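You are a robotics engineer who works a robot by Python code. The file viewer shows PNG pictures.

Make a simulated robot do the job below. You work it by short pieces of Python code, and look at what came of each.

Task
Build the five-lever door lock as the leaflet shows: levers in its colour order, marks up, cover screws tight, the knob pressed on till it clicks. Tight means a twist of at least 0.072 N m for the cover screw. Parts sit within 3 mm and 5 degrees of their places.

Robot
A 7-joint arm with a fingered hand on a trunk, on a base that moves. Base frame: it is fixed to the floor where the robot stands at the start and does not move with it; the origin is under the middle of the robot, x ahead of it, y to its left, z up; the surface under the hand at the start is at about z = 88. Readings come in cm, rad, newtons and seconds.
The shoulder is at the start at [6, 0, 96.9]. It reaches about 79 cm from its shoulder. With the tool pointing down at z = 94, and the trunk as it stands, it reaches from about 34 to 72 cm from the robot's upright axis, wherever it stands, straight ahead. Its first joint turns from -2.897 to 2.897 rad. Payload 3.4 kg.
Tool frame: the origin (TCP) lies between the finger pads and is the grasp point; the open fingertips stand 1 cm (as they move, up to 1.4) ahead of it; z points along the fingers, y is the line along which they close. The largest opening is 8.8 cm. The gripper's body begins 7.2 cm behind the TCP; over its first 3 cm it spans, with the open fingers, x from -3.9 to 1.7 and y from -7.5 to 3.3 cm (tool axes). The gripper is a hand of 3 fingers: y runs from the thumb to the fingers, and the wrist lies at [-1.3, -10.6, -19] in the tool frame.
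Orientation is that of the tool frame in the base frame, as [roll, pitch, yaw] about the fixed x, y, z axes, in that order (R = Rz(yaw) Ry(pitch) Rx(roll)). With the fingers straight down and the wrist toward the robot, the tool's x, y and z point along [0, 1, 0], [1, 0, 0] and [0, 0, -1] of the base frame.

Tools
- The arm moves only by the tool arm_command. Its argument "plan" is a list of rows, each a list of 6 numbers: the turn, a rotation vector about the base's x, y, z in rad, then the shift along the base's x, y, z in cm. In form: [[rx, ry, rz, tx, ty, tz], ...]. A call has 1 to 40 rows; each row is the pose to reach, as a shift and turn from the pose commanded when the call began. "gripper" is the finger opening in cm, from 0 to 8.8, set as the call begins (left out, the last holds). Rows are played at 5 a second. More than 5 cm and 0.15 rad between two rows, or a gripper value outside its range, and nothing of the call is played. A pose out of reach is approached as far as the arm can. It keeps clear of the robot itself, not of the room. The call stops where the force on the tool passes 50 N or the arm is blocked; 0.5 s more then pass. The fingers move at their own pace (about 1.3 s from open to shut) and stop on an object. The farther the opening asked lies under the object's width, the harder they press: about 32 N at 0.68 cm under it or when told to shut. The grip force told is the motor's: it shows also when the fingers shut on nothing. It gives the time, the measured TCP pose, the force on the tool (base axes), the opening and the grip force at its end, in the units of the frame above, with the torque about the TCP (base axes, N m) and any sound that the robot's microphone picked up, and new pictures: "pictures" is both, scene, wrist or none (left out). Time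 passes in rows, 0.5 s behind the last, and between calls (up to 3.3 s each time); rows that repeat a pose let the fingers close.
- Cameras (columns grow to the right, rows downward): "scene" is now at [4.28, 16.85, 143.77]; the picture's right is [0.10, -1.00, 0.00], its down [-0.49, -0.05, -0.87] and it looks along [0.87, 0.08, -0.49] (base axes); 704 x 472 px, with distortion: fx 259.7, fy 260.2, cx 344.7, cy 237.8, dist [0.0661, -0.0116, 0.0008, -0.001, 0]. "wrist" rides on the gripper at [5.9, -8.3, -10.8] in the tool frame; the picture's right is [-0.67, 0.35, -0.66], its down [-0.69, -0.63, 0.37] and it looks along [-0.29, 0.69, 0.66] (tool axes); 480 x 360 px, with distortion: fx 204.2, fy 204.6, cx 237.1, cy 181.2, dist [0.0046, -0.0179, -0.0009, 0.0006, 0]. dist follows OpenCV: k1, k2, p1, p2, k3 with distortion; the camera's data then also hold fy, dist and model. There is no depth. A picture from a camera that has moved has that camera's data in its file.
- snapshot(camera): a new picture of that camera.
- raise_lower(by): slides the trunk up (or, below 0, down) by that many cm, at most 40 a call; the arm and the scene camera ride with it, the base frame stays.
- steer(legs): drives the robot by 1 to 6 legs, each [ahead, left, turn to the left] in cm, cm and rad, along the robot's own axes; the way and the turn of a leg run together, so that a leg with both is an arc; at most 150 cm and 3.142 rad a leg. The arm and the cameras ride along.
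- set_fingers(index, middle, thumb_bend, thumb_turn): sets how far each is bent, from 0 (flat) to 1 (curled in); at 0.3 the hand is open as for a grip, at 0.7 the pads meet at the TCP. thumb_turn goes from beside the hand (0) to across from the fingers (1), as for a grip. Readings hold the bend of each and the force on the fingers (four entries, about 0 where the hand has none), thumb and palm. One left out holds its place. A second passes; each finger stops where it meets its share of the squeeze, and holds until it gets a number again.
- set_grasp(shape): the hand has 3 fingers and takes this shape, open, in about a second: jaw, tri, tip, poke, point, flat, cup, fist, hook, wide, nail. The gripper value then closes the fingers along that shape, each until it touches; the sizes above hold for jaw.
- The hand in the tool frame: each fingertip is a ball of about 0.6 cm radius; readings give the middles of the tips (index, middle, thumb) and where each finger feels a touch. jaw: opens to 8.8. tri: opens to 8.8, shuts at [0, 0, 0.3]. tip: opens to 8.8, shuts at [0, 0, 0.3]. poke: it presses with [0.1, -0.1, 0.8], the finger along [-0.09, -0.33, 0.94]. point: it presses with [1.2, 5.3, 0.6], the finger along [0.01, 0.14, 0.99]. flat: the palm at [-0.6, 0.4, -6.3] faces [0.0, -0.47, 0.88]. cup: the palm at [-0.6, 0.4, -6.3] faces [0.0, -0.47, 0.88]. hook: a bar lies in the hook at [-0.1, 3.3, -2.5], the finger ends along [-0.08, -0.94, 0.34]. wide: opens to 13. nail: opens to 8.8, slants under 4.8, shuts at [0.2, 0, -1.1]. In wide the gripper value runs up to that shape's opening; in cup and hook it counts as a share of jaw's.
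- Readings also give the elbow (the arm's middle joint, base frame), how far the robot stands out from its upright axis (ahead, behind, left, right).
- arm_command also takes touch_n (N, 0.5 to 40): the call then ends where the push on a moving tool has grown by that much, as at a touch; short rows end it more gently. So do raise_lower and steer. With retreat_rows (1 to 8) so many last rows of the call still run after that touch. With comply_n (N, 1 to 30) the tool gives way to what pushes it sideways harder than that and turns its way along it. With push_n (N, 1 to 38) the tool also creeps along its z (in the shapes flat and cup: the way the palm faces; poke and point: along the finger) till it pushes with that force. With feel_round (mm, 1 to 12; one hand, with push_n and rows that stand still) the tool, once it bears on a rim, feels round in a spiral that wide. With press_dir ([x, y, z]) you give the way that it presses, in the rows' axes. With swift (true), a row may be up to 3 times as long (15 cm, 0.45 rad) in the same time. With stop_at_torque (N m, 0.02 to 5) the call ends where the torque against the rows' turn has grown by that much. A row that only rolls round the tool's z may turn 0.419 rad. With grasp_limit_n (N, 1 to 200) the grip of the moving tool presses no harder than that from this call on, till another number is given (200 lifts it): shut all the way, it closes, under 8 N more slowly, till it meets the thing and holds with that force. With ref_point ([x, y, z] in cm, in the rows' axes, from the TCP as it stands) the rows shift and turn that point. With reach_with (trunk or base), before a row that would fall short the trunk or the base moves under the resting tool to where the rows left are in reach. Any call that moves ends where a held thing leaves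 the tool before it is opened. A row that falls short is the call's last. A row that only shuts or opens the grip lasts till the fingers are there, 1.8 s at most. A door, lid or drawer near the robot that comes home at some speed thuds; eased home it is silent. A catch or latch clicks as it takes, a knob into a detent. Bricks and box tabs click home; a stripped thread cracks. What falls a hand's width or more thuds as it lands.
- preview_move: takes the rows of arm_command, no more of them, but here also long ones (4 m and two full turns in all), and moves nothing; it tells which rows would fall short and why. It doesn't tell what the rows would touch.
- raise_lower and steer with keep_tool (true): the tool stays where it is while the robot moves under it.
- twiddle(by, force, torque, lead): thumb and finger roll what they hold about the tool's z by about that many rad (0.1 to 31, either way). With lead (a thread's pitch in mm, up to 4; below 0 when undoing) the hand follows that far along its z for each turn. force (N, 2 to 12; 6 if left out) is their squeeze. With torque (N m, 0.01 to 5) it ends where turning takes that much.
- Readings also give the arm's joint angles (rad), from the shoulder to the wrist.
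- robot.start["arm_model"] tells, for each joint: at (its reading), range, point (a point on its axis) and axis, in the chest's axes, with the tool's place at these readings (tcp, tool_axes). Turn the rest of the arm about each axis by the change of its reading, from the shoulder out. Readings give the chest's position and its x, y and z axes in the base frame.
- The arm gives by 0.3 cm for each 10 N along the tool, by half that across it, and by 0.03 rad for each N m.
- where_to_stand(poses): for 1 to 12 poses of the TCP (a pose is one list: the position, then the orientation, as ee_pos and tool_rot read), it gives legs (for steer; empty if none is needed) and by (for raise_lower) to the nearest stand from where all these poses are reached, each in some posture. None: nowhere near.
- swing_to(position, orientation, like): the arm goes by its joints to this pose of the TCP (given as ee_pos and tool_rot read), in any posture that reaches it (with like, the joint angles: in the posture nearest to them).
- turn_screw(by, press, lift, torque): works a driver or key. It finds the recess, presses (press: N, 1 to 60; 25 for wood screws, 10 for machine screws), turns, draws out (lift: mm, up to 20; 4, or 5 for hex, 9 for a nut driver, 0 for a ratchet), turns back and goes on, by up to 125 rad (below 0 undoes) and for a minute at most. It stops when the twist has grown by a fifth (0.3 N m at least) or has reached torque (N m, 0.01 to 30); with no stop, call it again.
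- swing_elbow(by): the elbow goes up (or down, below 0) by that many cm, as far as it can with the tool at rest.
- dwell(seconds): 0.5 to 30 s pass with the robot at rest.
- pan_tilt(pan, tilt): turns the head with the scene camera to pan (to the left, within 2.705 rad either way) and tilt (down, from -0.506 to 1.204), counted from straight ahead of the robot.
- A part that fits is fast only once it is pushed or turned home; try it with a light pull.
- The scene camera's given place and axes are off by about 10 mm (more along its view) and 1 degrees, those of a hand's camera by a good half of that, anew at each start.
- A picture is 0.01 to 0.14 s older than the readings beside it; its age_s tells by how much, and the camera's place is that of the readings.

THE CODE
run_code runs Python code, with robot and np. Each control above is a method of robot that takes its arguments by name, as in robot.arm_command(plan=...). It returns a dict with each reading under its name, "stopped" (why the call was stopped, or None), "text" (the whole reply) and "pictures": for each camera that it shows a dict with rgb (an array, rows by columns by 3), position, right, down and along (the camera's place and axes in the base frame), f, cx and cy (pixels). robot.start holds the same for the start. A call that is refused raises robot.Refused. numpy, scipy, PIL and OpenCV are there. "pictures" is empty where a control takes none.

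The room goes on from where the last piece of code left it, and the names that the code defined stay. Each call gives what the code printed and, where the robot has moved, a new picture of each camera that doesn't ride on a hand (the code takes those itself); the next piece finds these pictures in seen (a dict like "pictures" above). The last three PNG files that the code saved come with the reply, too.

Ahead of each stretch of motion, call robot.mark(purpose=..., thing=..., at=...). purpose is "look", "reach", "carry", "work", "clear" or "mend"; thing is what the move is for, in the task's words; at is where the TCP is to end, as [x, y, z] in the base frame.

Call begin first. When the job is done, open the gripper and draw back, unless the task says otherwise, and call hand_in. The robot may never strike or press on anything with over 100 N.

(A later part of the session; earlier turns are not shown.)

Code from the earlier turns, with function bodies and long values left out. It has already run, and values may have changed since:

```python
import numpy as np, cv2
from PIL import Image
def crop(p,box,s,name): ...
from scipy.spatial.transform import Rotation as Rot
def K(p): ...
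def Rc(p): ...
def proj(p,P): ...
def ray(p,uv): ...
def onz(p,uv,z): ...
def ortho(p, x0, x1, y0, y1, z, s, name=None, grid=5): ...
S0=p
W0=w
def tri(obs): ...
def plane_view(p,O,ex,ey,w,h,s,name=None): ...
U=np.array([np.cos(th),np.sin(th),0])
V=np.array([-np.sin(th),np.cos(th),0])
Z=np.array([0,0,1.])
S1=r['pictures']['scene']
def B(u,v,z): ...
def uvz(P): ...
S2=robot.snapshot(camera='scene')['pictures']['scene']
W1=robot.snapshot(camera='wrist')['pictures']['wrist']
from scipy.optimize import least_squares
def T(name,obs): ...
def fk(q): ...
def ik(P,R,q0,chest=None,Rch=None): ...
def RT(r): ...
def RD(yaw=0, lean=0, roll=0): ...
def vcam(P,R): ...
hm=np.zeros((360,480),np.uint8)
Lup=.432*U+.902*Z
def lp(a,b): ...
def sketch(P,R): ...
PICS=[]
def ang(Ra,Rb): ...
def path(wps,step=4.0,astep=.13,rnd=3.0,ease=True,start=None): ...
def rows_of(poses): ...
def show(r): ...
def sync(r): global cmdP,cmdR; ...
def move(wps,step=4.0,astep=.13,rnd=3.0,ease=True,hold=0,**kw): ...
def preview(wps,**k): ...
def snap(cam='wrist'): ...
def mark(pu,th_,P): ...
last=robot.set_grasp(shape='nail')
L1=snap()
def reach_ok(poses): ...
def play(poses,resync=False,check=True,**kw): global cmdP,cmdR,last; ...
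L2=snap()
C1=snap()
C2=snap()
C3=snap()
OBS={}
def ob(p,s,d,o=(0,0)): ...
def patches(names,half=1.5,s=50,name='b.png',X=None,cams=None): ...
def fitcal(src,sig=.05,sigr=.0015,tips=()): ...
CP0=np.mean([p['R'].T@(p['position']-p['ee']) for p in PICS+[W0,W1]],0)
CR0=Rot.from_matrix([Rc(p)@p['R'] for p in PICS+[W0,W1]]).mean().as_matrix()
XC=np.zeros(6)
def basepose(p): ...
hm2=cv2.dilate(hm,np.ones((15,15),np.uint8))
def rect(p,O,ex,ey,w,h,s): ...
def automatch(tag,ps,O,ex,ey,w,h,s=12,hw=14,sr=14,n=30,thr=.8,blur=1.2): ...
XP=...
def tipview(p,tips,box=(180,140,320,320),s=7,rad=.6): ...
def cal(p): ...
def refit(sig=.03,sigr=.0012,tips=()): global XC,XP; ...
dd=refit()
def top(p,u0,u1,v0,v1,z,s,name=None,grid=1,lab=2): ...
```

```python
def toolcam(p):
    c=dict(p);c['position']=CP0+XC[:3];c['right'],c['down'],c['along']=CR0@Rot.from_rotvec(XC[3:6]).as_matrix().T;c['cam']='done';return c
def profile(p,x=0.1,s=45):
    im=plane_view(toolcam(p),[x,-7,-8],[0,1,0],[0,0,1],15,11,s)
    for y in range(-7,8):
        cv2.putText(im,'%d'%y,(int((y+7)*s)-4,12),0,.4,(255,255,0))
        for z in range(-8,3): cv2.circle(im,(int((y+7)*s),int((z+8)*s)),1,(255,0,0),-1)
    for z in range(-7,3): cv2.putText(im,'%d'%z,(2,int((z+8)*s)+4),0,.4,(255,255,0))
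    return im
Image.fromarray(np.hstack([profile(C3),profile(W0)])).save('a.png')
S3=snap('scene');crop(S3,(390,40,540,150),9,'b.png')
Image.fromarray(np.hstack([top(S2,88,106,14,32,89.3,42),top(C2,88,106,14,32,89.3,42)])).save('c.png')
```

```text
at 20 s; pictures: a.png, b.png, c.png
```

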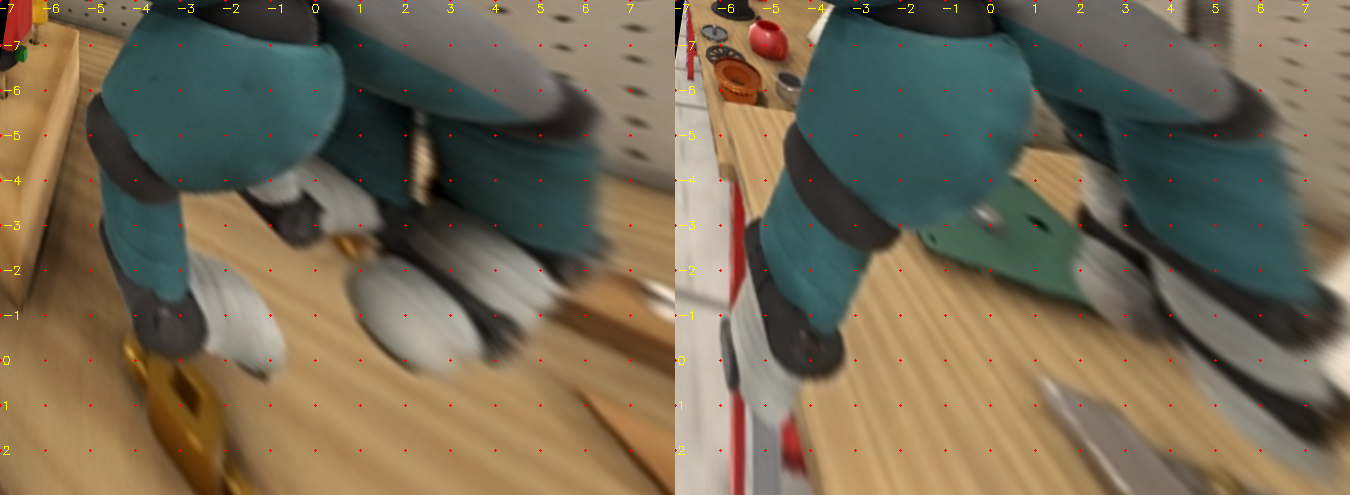

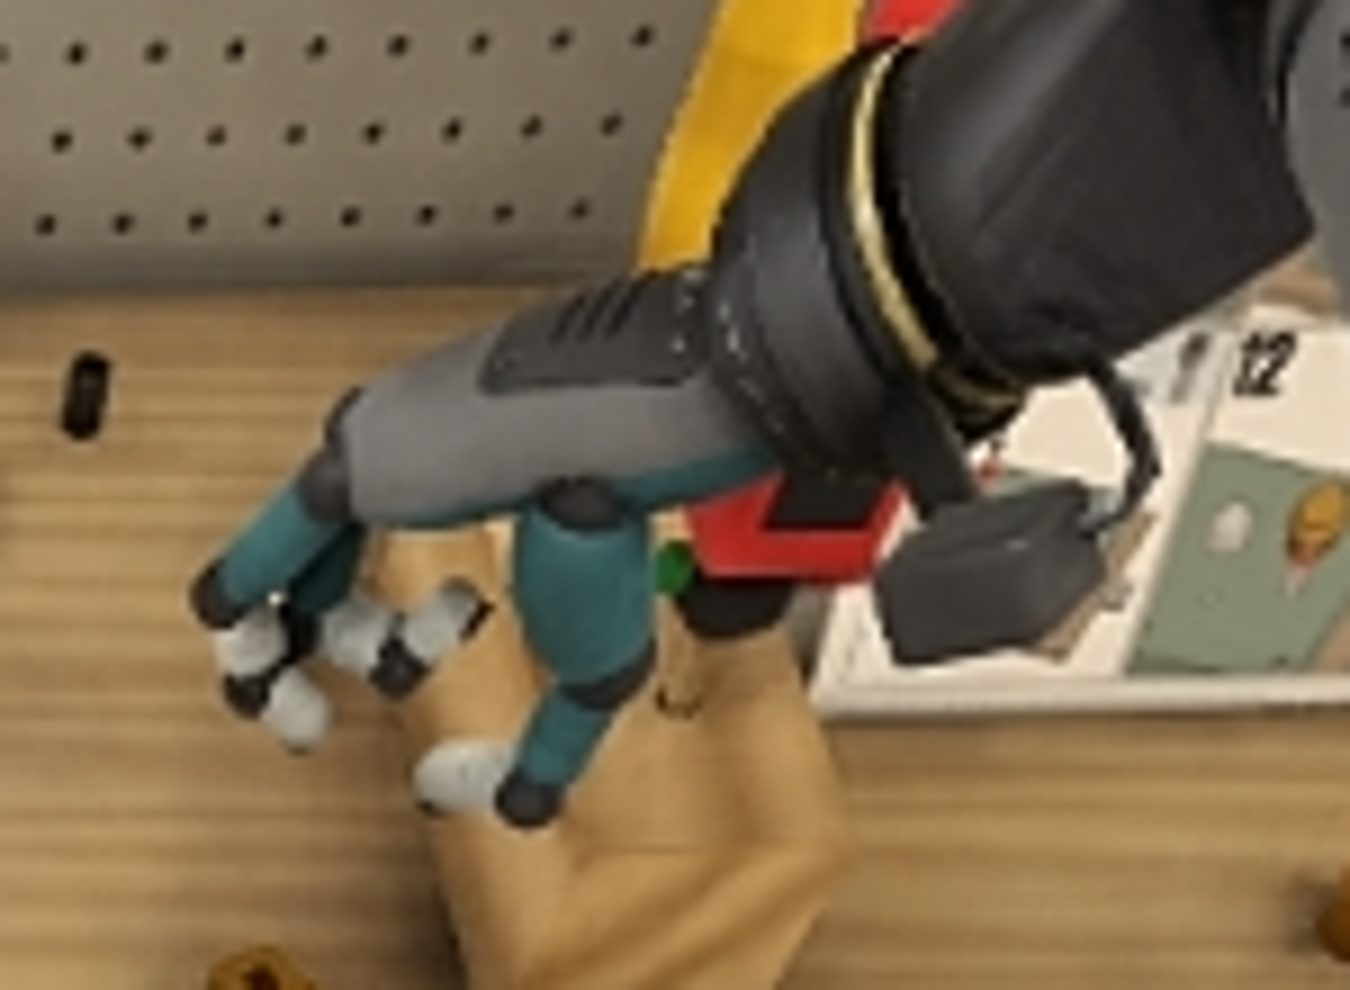

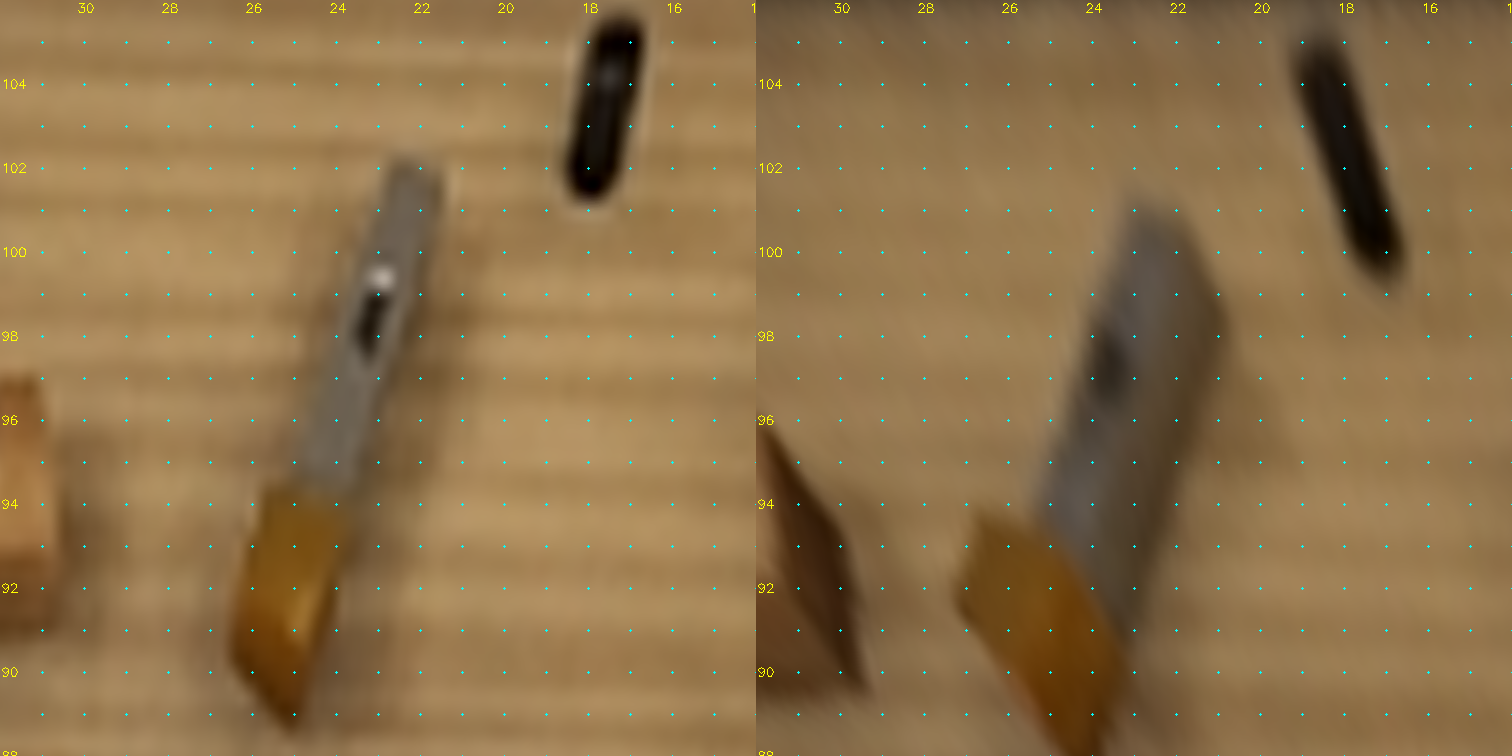

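```python
def armpts(q,chest=None):
    chest=np.array(last['chest position']) if chest is None else chest
    p,r,pts=fk(q);Rch=np.array(last['chest axes']).T;return chest+pts@Rch.T
pts=armpts(np.array(last['joint angles']));print(np.array([uvz(x) for x in pts]))
im=np.array(Image.fromarray(S3['rgb']).crop((390,0,704,200)).resize((314*5,1000),Image.BICUBIC))
for X in list(pts[3:])+[np.array(last['ee_pos'])]:
    for rad in (0.01,4.5):
        d=X-S3['position'];d/=np.linalg.norm(d);a=np.cross(d,[0,0,1]);a/=np.linalg.norm(a);b=np.cross(d,a)
        for k in np.linspace(0,6.28,40):
            u_=(proj(S3,X+rad*(a*np.cos(k)+b*np.sin(k)))+.5-[390,0])*5;cv2.circle(im,(int(u_[0]),int(u_[1])),2,(0,255,0),-1)
Image.fromarray(im).save('a.png')
T('yellow top',[(S2,(480.3,35)),(S0,(354.5,211))])
T('yellow hole',[(S2,(457.5,94)),(cal(C3),(1302/4-.5,1311/4-.5)),(cal(W0),(918/7-.5,48/7-.5))])
T('red hole',[(cal(C1),(726/4-.5,222/4-.5)),(cal(C3),(1138/4-.5,1410/4-.5)),(cal(W0),(757/7-.5,121/7-.5))])
crop(S2,(420,20,530,160),8,'b.png')
```

```text
[[ 32.271  17.896  81.512]
 [ 32.274  17.904  96.862]
 [ 32.525  17.909 104.669]
 [ 36.394  16.919 122.78 ]
 [ 46.334  13.819 124.217]
 [ 66.096   7.568 120.119]
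 [ 68.505  10.991 114.51 ]]
yellow top [ 88.907   6.032 108.067] 0.5
yellow hole [88.888  5.762 95.442] 2.3
red hole [80.664  5.629 95.161] 0.7
at 20 s; pictures: a.png, b.png
```

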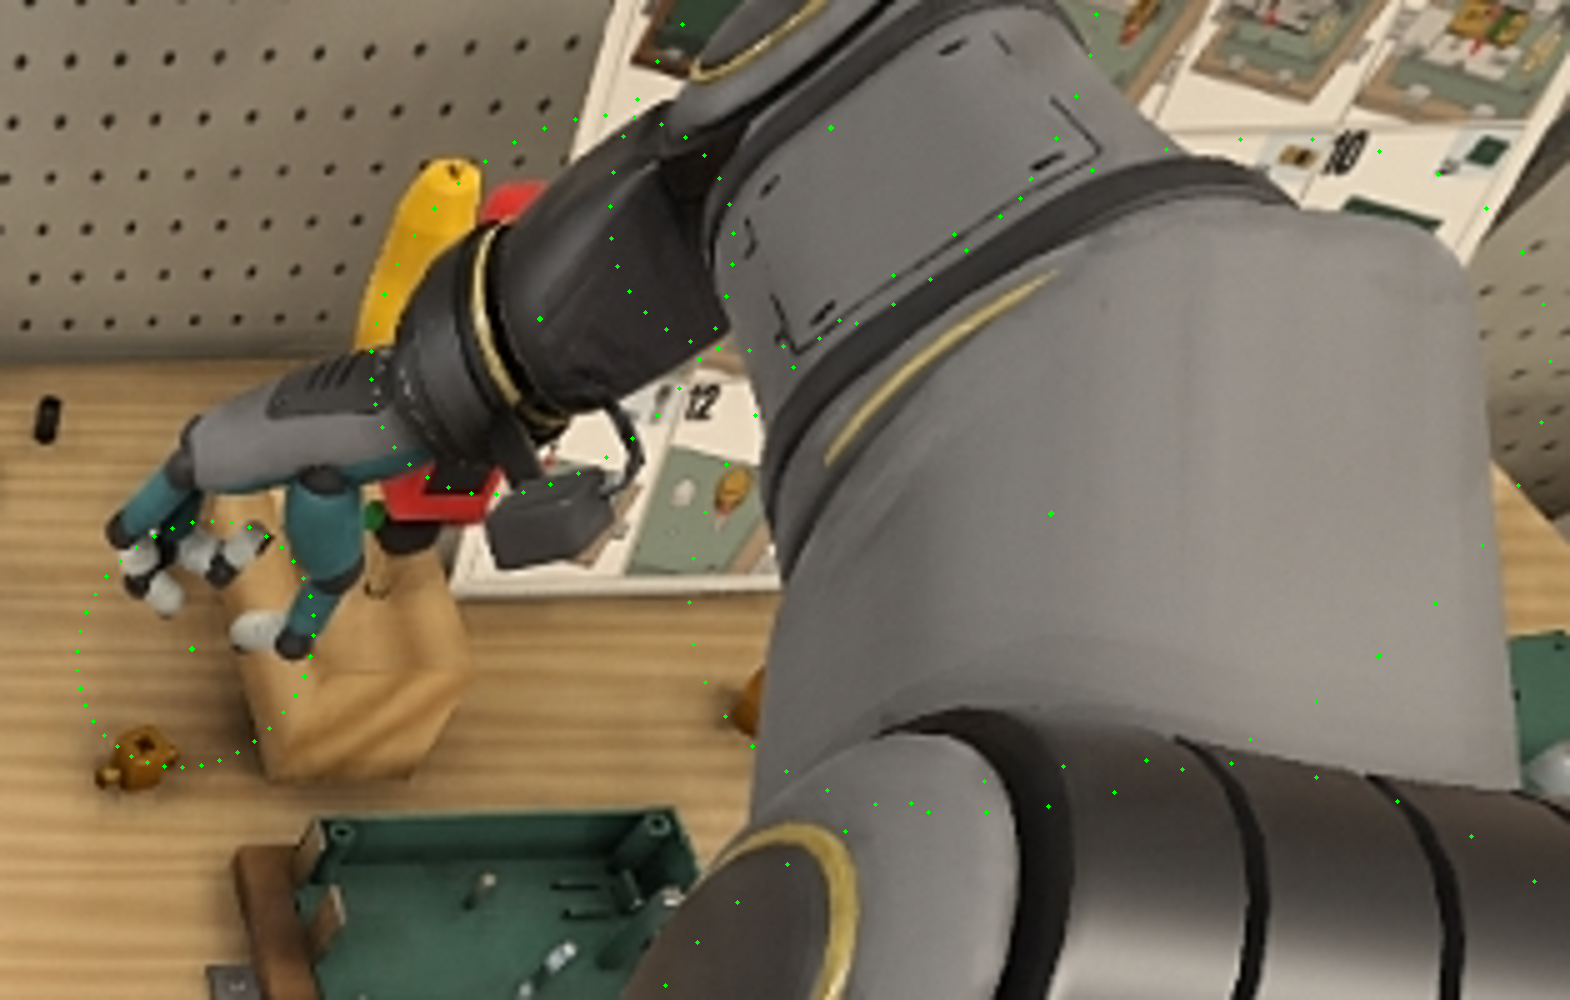

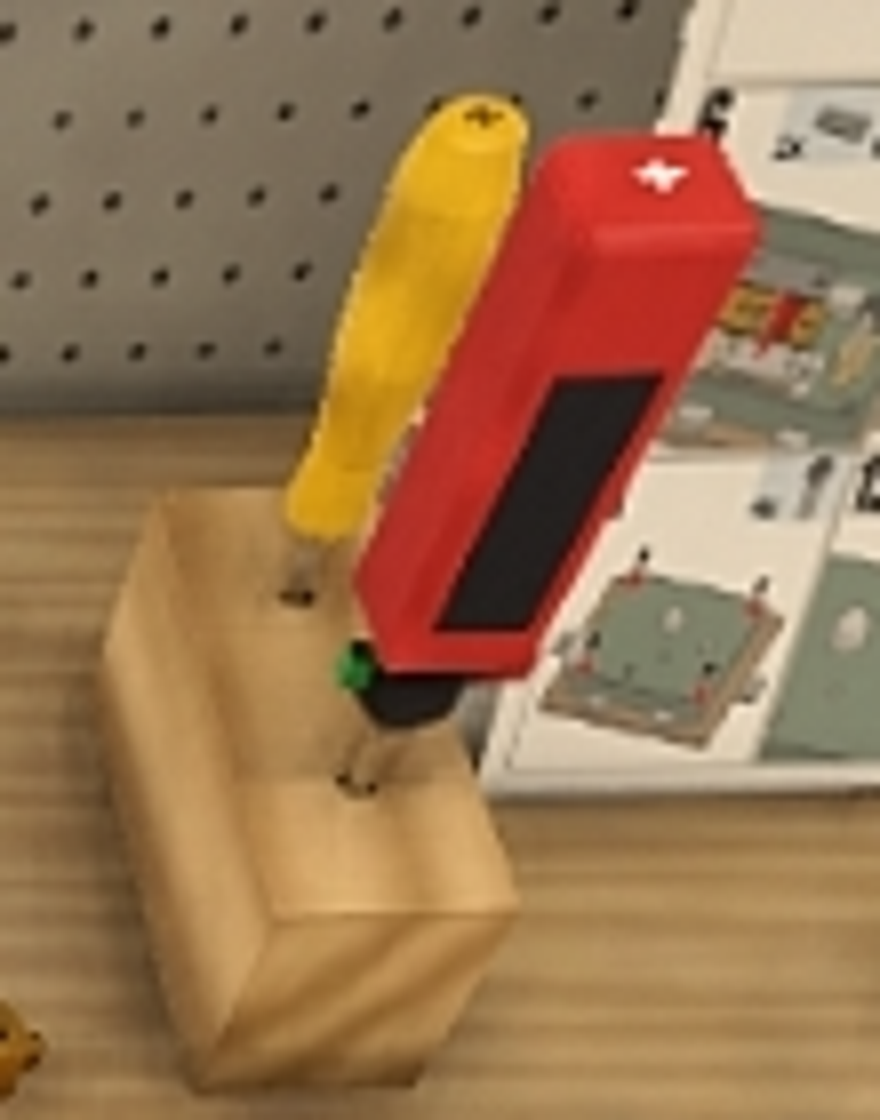

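```python
def fitscene(p,pts):
    X=np.array([XP[k] if isinstance(k,str) else k for k in pts]) if isinstance(pts,dict) else np.array([a for a,b in pts])
    uv=np.array(list(pts.values())) if isinstance(pts,dict) else np.array([b for a,b in pts])
    def mk(x):
        c=dict(p);M=Rc(p);c['position']=p['position']+M.T@x[:3];c['right'],c['down'],c['along']=Rot.from_rotvec(x[3:]).as_matrix()@M;return c
    s=least_squares(lambda x:np.r_[((proj(mk(x),X)-uv)/.4).ravel(),x[:3]/1,x[3:]/.017],np.zeros(6));print(s.x,np.round(s.fun[:-6]*.4,1));return s.x
z10=lambda a,b:(420+a/10-.5,140+b/10-.5);z8=lambda a,b:(255+a/8-.5,85+b/8-.5)
XS=fitscene(S2,dict(bBL=z10(381,264),bBR=z10(1010,246),bFR=z10(1168,620),pinL=z10(672,358),pinP=z10(832,495),post=z10(1041,392),tabL=z10(163,573),fol=z8(1309,512),rkFR=z8(848,795),s1=z8(489,150),s3=z8(661,135),stFLt=(420+275/8-.5,20+918/8-.5),stFRt=(420+518/8-.5,20+910/8-.5)))
def cal(p):
    if p.get('cam')=='scene':
        c=dict(p);M=Rc(p);c['position']=p['position']+M.T@XS[:3];c['right'],c['down'],c['along']=Rot.from_rotvec(XS[3:]).as_matrix()@M;c['cam']='done';return c
    if p.get('cam')!='wrist': return p
    P,R=p['ee'],p['R']
    if p.get('fix') is not None: P,R=p['fix']
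    c=dict(p);c['position']=P+R@(CP0+XC[:3]);c['right'],c['down'],c['along']=CR0@Rot.from_rotvec(XC[3:6]).as_matrix().T@R.T;c['cam']='done';return c
for p_,i in((S0,'S0'),(S1,'S1'),(S2,'S2')): p_['cam']='scene';p_['id']=i
top(S2,40,108,-20,60,88.3,16,'a.png',grid=2,lab=4)
print('plate',uvz(onz(cal(S2),(360,288),81.5)),uvz(onz(cal(S2),(360,288),79)))
def RG(yaw=0,tilt=0,lean=0):
    # tilt: about the pinch axis, wrist toward tool +x ; lean: wrist toward thumb side
    return RD(yaw,lean)@Rot.from_rotvec([0,-np.radians(tilt),0]).as_matrix()
print(uvz(RG(74,10)[:,2]))
q0=np.array(last['joint angles'])
ch=B(29,22,108.4)
for nm,P,R in[('latch',B(94.3,24.2,89.4),RG(74,0)),('latch',B(94.3,24.2,89.4),RG(74,6)),('latchin',B(66.2,5,91),RG(1,6)),('bush',B(102.5,17.7,89.6),RG(0,0,0)),('bush',B(102.5,17.7,89.6),RG(0,0,5)),('bushin',B(58.4,3.7,91),RG(0,0,0)),('spring',B(52.7,21,89.2),RG(-15,0,0)),('spring',B(52.7,21,89.2),RG(-15,0,-15))]:
    q,e=ik(P,R,q0,ch);print(nm,round(e,2),q,uvz(armpts(q,ch)[3]),uvz(armpts(q,ch)[5]))
```

```text
[-0.204  0.291  0.251  0.002  0.    -0.001] [ 0.1  0.2  0.1  0.4  0.2  0.1 -0.5  0.2 -0.7  0.3  0.1 -0.   0.2 -0.5  0.3 -0.1  0.3 -0.3  0.4  0.2 -1.   0.4  0.1 -0.3  0.3 -0.5]
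plate [43.292 30.54  81.5  ] [44.012 30.39  79.   ]
[ 0.167 -0.048 -0.985]
latch 0.52 [ 0.12   1.443 -0.157  0.241  0.807  1.402 -1.543] [ 61.033  18.214 108.411] [ 91.968  13.765 108.382]
latch 0.0 [ 0.087  1.208 -0.137  0.674  0.825  1.186 -1.748] [ 60.441  19.214 114.506] [ 90.685  14.222 108.413]
latchin 0.0 [ 0.122  0.127 -0.557  2.445  1.573  0.383 -2.166] [ 40.948  19.393 133.892] [ 55.602   5.539 110.014]
bush 0.0 [-0.03   1.344 -0.512  0.47   0.682  0.757 -0.289] [ 61.117  20.987 111.375] [ 91.91   16.432 108.583]
bush 0.0 [-0.096  1.213 -0.492  0.768  0.821  0.552 -0.484] [ 60.524  22.715 114.723] [ 90.296  16.432 107.588]
bushin 0.14 [ 0.841  0.021 -0.149  2.556  1.28   0.557 -2.117] [ 37.267  18.689 134.395] [ 47.9     2.292 110.005]
spring 13.5 [ 0.738 -0.082  0.834  2.556 -0.518  0.34   0.831] [ 36.859  23.727 134.57 ] [ 58.226  24.305 111.768]
spring 9.05 [ 0.981 -0.108  0.907  2.556  0.031  0.452  0.156] [ 36.88   24.05  134.544] [ 58.254  20.424 112.033]
at 20 s; pictures: a.png
```

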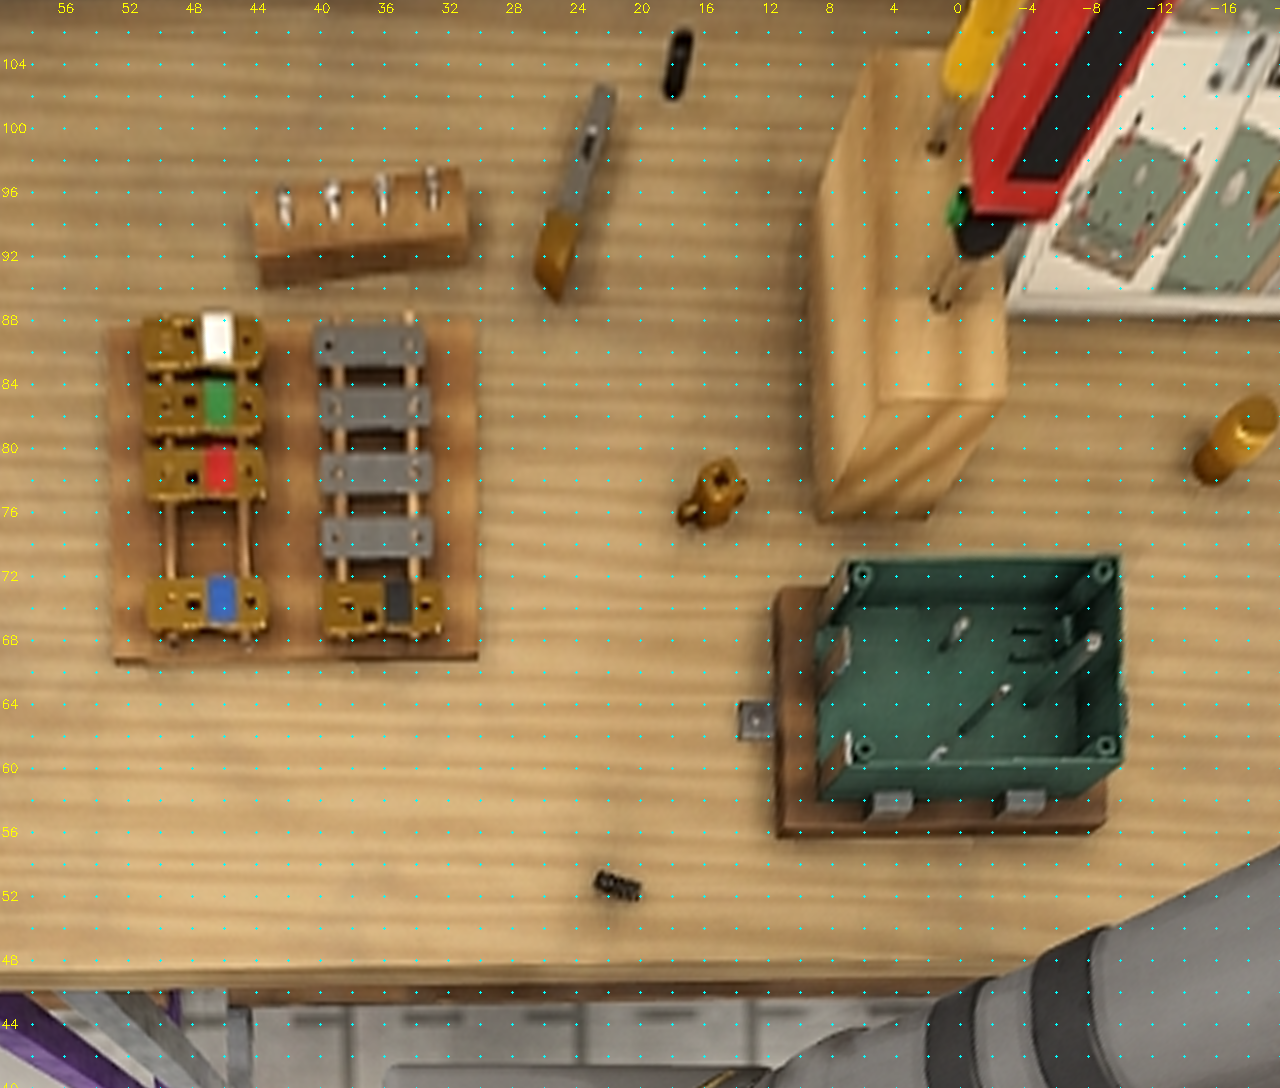

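```python
mark('reach','latch',B(94.3,24.2,89.4))
last=robot.steer(legs=[[1.7,4,0]]);show(last);print(uvz(last['chest position']),last['robot x, y, heading'])
last=robot.raise_lower(by=11.5,keep_tool=True);show(last);print(uvz(last['chest position']))
last=robot.set_grasp(shape='jaw');sync(last)
move([(B(87,26,98),RG(72,8))],gripper=3.0,step=4)
A1=snap();S4=snap('scene');print(last['fingertips'],uvz(last['elbow']))
crop(A1,(60,60,340,340),4.5,'a.png')
crop(S4,(330,20,510,150),8,'b.png')
top(A1,86,104,17,31,89.5,55,'c.png');
```

```text
t 20.9 uvz [ 72.708  20.922 101.01 ] rot [-0.1  0.  54.9] F [-0.9 -0.  -0.7] M [-0.03 -0.   -0.02] w 2.19 g 0.1 ff [0.0, 0.0, 0.1, 0.0, 0.0, 0.1] stop None
[27.895 22.122 96.79 ] [23.93, 26.42, 0.175]
t 23.2 uvz [ 72.727  20.858 100.76 ] rot [-0.1  0.  54.9] F [-0.1  0.5 -0.5] M [-0.01 -0.03 -0.02] w 2.19 g 0.0 ff [0.0, 0.0, 0.0, 0.0, 0.0, 0.0] stop None
[ 27.828  21.911 108.31 ]
t 26.1 uvz [86.969 26.074 98.06 ] rot [-7.1 -5.1 72. ] F [ 0.  -0.3 -0.4] M [-0.02 -0.02 -0.01] w 2.89 g 0.1 ff [0.0, 0.0, 0.0, 0.0, 0.1, 0.0] stop None
   > joints allow a turn about the tool's z of: [3.316, -0.698]
[[0.49, 2.14, 0.29], [-0.92, 2.0, 0.28], [-0.01, -2.21, 0.21]] [ 53.087  21.711 126.35 ]
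at 26 s; pictures: scene, a.png, b.png, c.png
```

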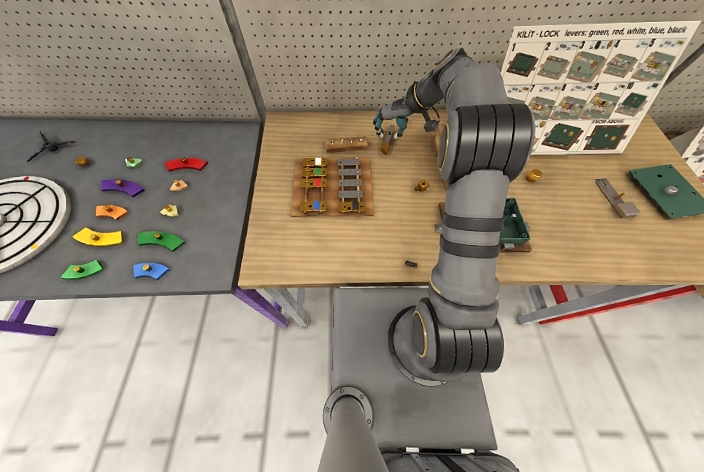

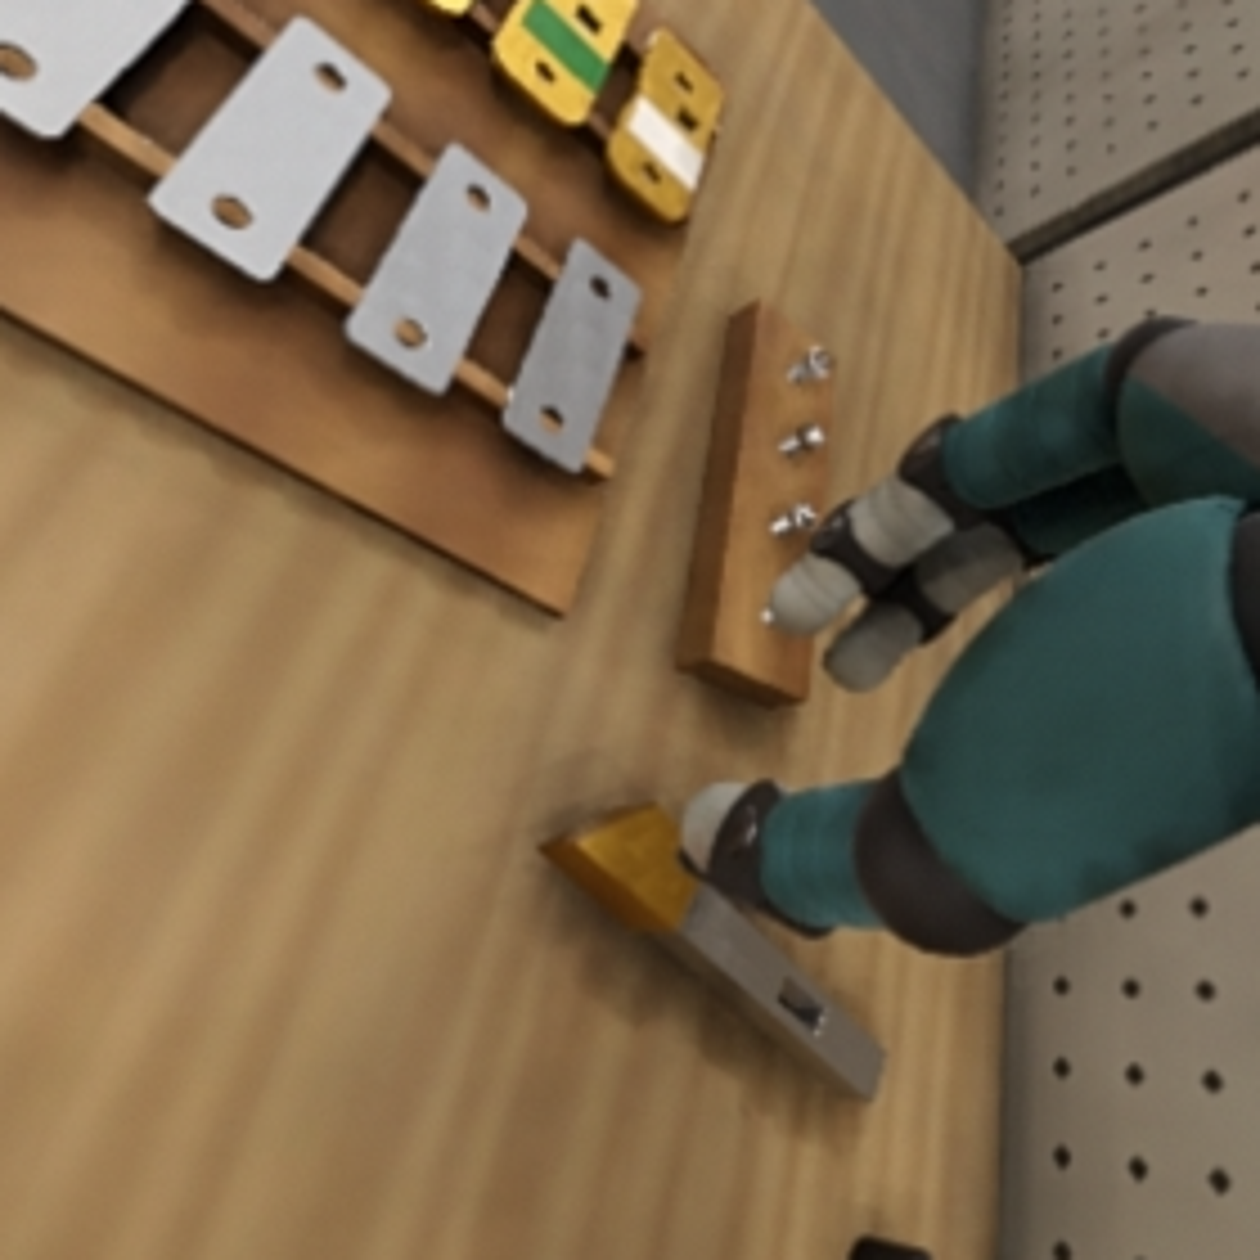

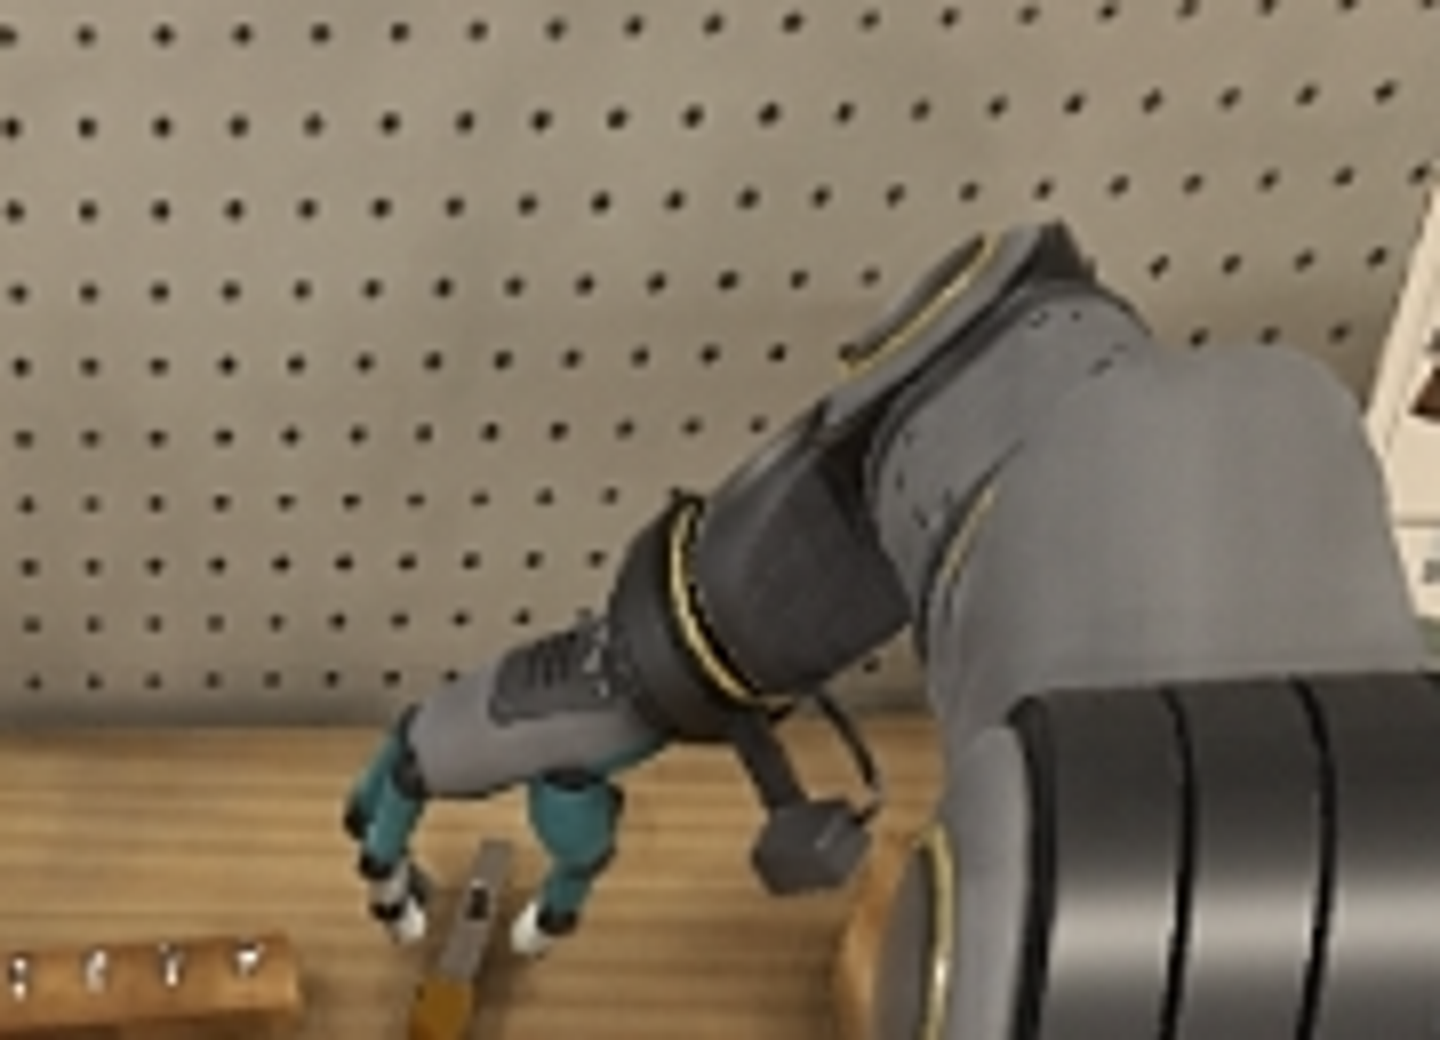

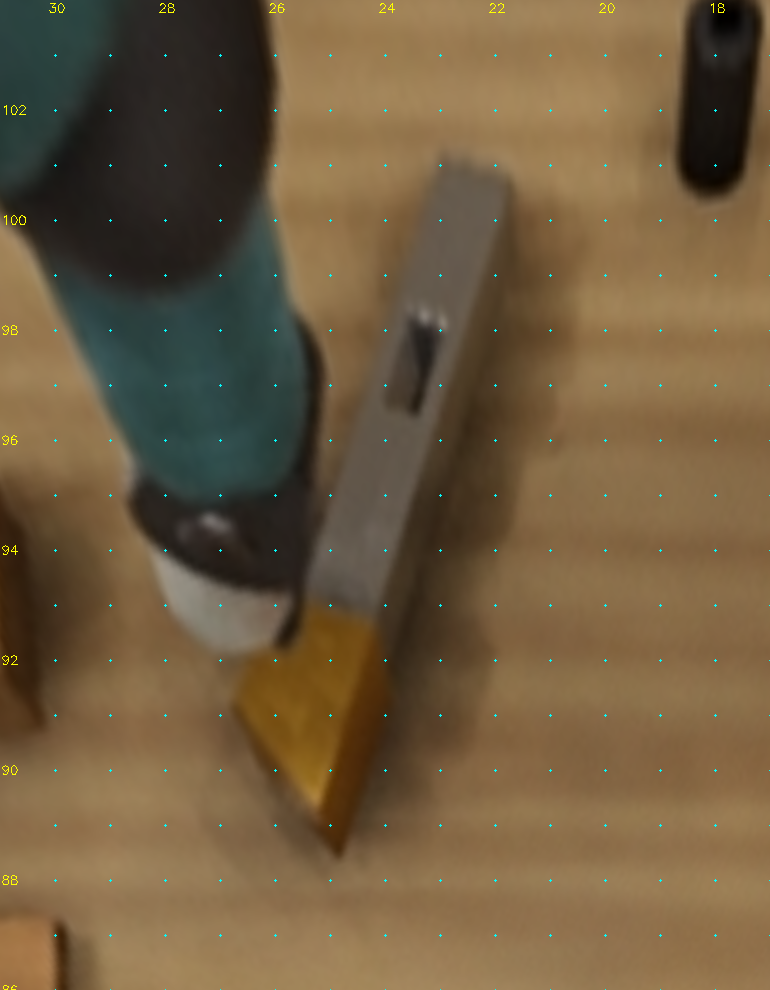

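```python
def tool_of(p,X): return p['R'].T@(X-p['ee'])
wz=lambda a,b:(60+a/4.5-.5,60+b/4.5-.5);sz=lambda a,b:(330+a/8-.5,20+b/8-.5)
for nm,a,b in[('itip',(803,600),(407,925)),('iDIP',(853,553),(390,903)),('iPIP',(945,465),(375,862)),('iMCP',(1160,370),(408,775)),('mtip',(858,660),(415,900)),('mDIP',(915,605),(395,878)),('ttip',(725,825),(528,938)),('tIP',(790,860),(557,917)),('tMCP',(940,860),(588,866))]:
    X,e=tri([(cal(A1),wz(*a)),(cal(S4),sz(*b))]);print(nm,tool_of(A1,X),e)
crop(S4,(365,100,425,150),20,'a.png')
crop(A1,(200,120,340,290),7,'b.png')
# latch in its own axes from three views
def side(ps,C,deg,z,L=16,Wd=6,s=60):
    e=np.cos(np.radians(deg))*U+np.sin(np.radians(deg))*V;n=np.cross(Z,e);out=[]
    for p in ps:
        im=plane_view(cal(p),np.r_[C[:2],z]-e*L/2+n*Wd/2,e,-n,L,Wd,s)
        for a in range(-int(L/2),int(L/2)+1):
            cv2.putText(im,'%d'%a,(int((a+L/2)*s)-4,12),0,.4,(255,255,0))
            for b in range(-int(Wd/2),int(Wd/2)+1): cv2.circle(im,(int((a+L/2)*s),int((Wd/2-b)*s)),1 if b else 2,(0,255,255),-1)
        out.append(im)
    return np.vstack(out)
Image.fromarray(np.hstack([side([A1,C2,S2,S4],B(95,24.2,0),164,z,s=48) for z in(89.3,89.6)])).save('c.png')
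```

```text
itip [0.637 1.901 0.209] [array([-0.4, -0. ]), array([-0. , -0.1])]
iDIP [ 0.678  2.571 -0.728] [array([-0.7, -0.1]), array([-0. , -0.2])]
iPIP [ 1.014  3.159 -2.84 ] [array([-0.9, -0.1]), array([ 0. , -0.3])]
iMCP [ 0.984  2.39  -6.619] [array([-0., -0.]), array([-0., -0.])]
mtip [-0.873  1.99   0.523] [array([-1.9, -0.2]), array([ 0. , -0.6])]
mDIP [-0.702  2.739 -0.621] [array([-3. , -0.5]), array([ 0.1, -0.9])]
ttip [ 0.109 -2.234  0.212] [array([-0.2,  0. ]), array([-0., -0.])]
tIP [ 0.068 -2.994 -1.278] [array([-3.8, -0.2]), array([-0. , -0.8])]
tMCP [ 0.516 -3.704 -4.327] [array([-5.5, -1.8]), array([ 0.3, -1. ])]
at 26 s; pictures: a.png, b.png, c.png
```

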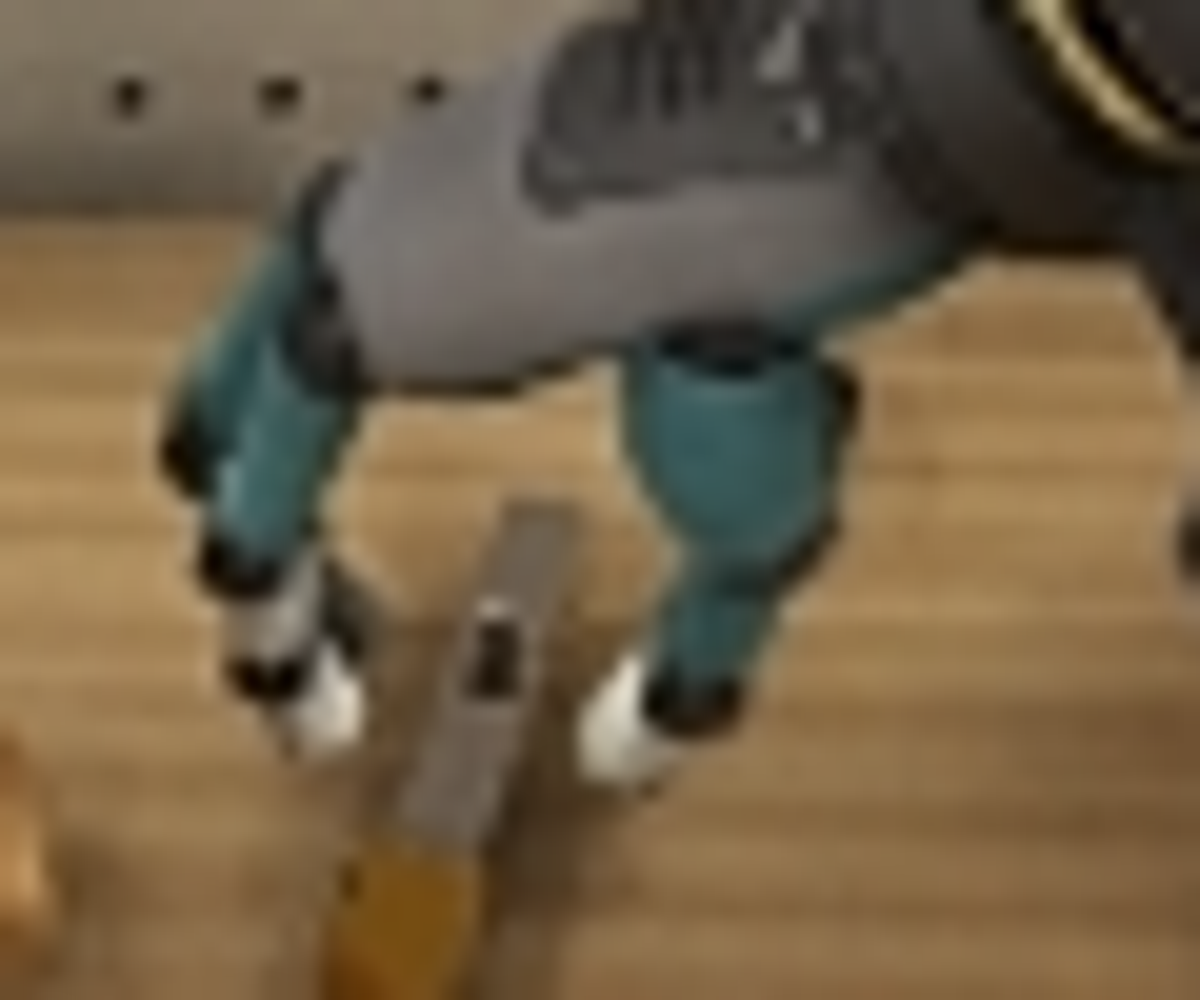

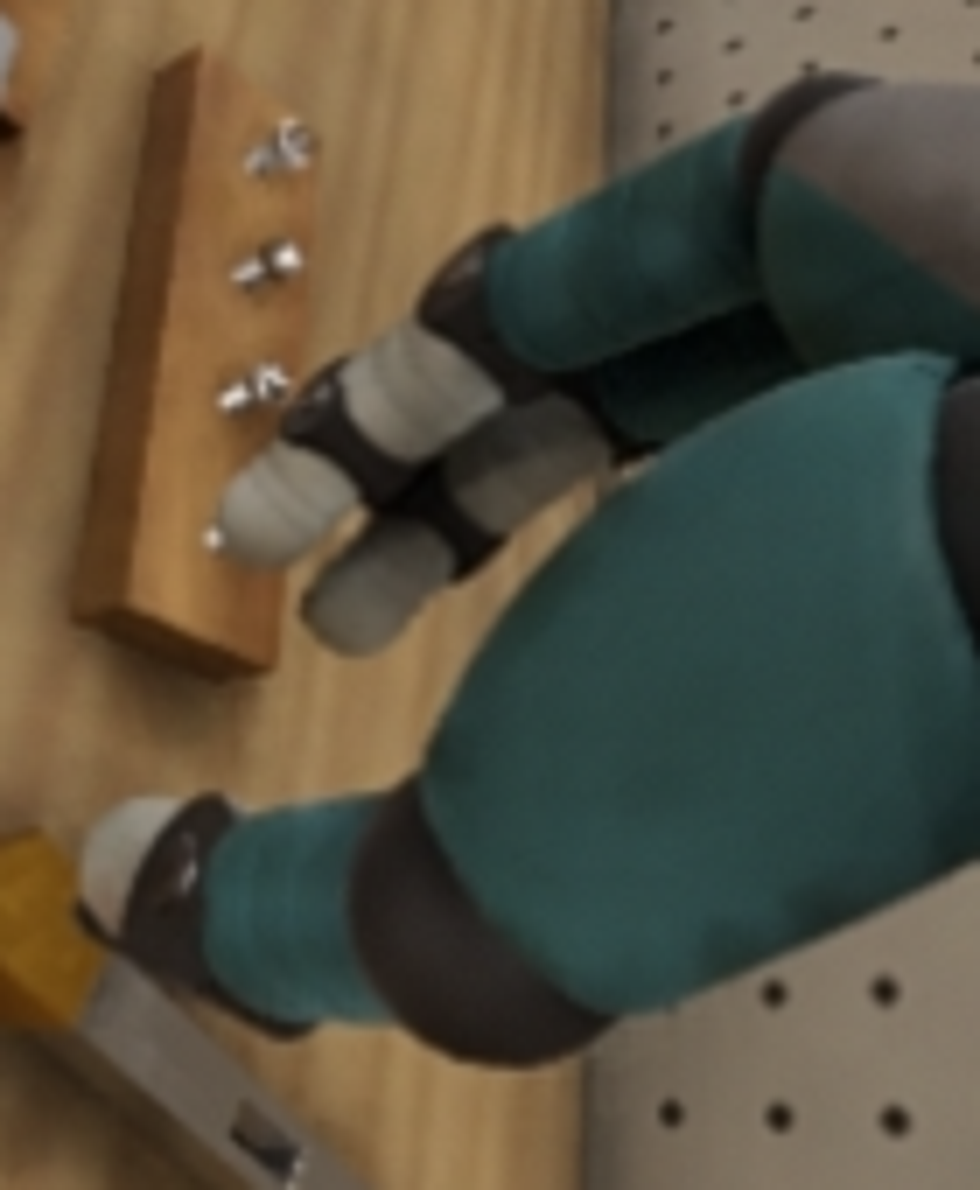

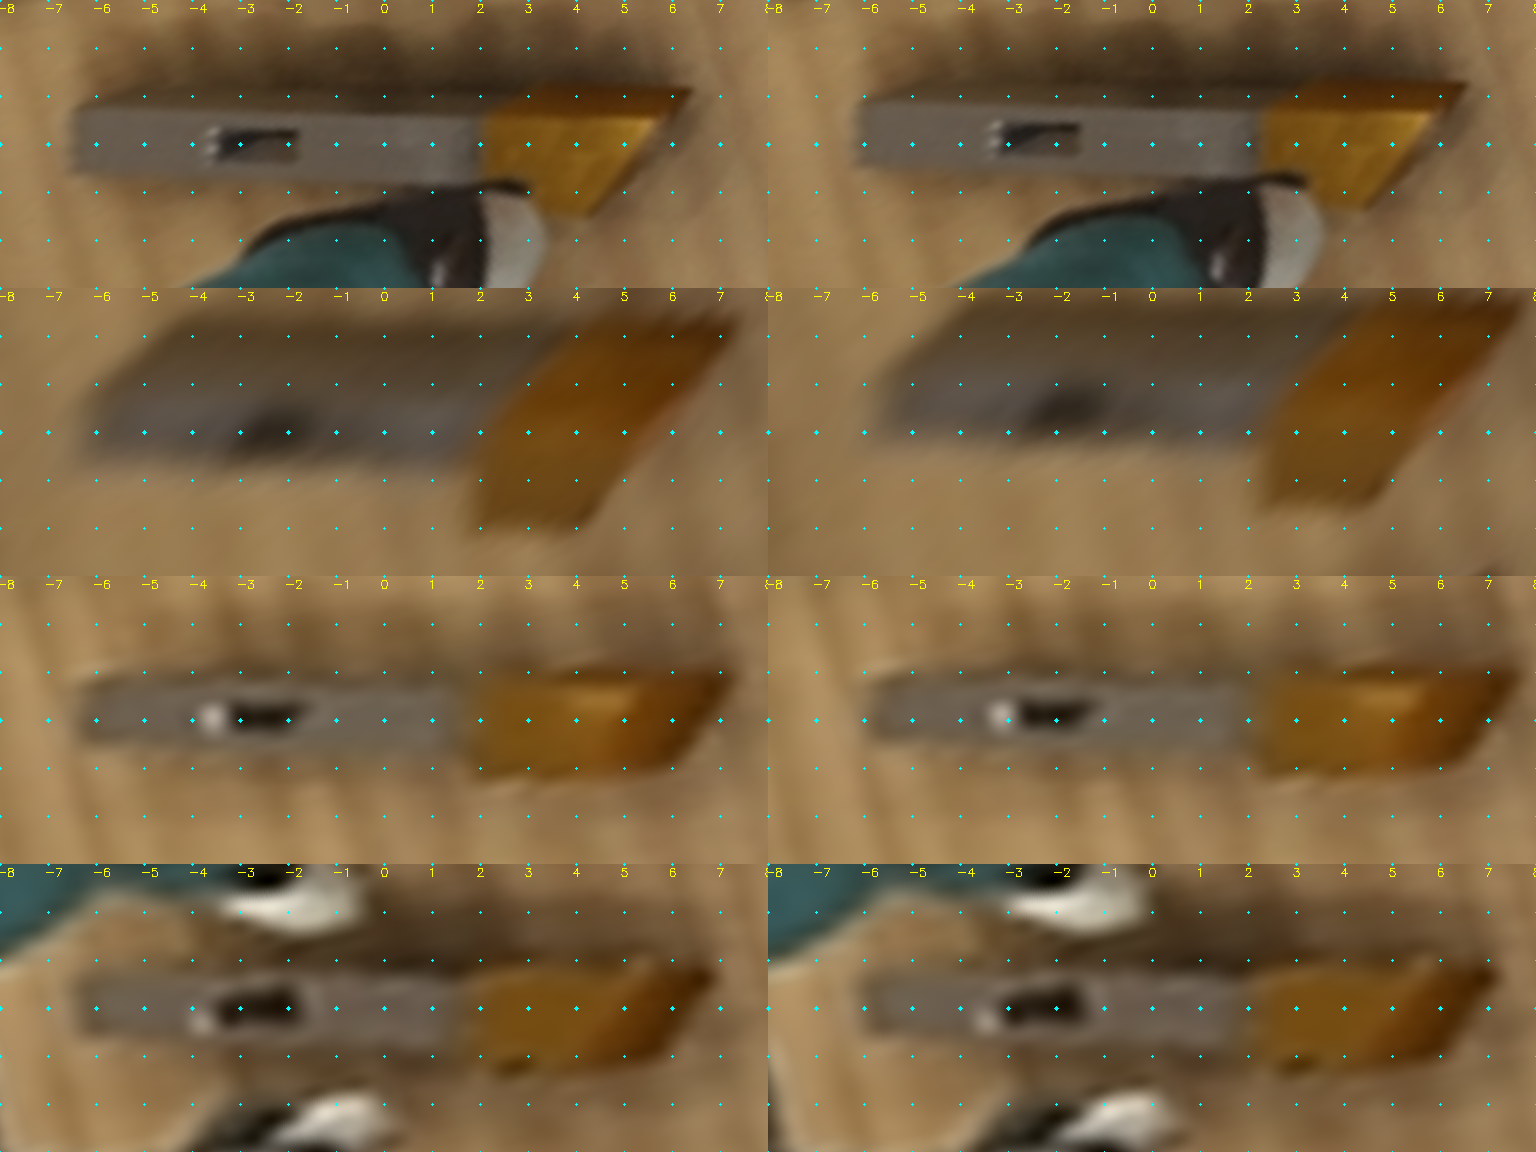

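```python
def dirv(deg): return np.cos(np.radians(deg))*U+np.sin(np.radians(deg))*V
def tipsw(r=None):
    r=r or last;return np.array([uvz(np.array(r['ee_pos'])+RT(r)@np.array(t)) for t in r['fingertips']])
eL=dirv(163.2);GL=B(95,24.2,0)+eL*.3;RL=RG(73.2,6)
sync(last)
mark('reach','latch',GL+Z*89.3)
move([(GL+Z*93.5,RL),(GL+Z*90.6,RL)],gripper=2.7,step=3,rnd=1.5)
A2=snap();S5=snap('scene');print(uvz(last['elbow']),uvz(armpts(np.array(last['joint angles']))[5]),tipsw())
crop(A2,(120,120,340,340),5,'a.png')
crop(S5,(350,60,510,190),8,'b.png')
Image.fromarray(side([A1,A2],B(95,24.2,0),163.2,89.3,s=80)).save('c.png')
```

```text
t 28.5 uvz [94.664 24.281 90.64 ] rot [-5.1 -3.7 72.7] F [-0.6 -0.4 -0.6] M [-0.01  0.01 -0.01] w 2.8 g 0.0 ff [0.0, 0.1, 0.0, 0.0, 0.0, 0.1] stop None
   > joints allow a turn about the tool's z of: [0.0, 0.0]
[ 59.847  18.417 108.66 ] [ 90.817  14.316 109.657] [[94.843 26.35  90.242]
 [96.098 25.847 90.43 ]
 [94.143 22.317 90.428]]
at 28 s; pictures: scene, a.png, b.png, c.png
```

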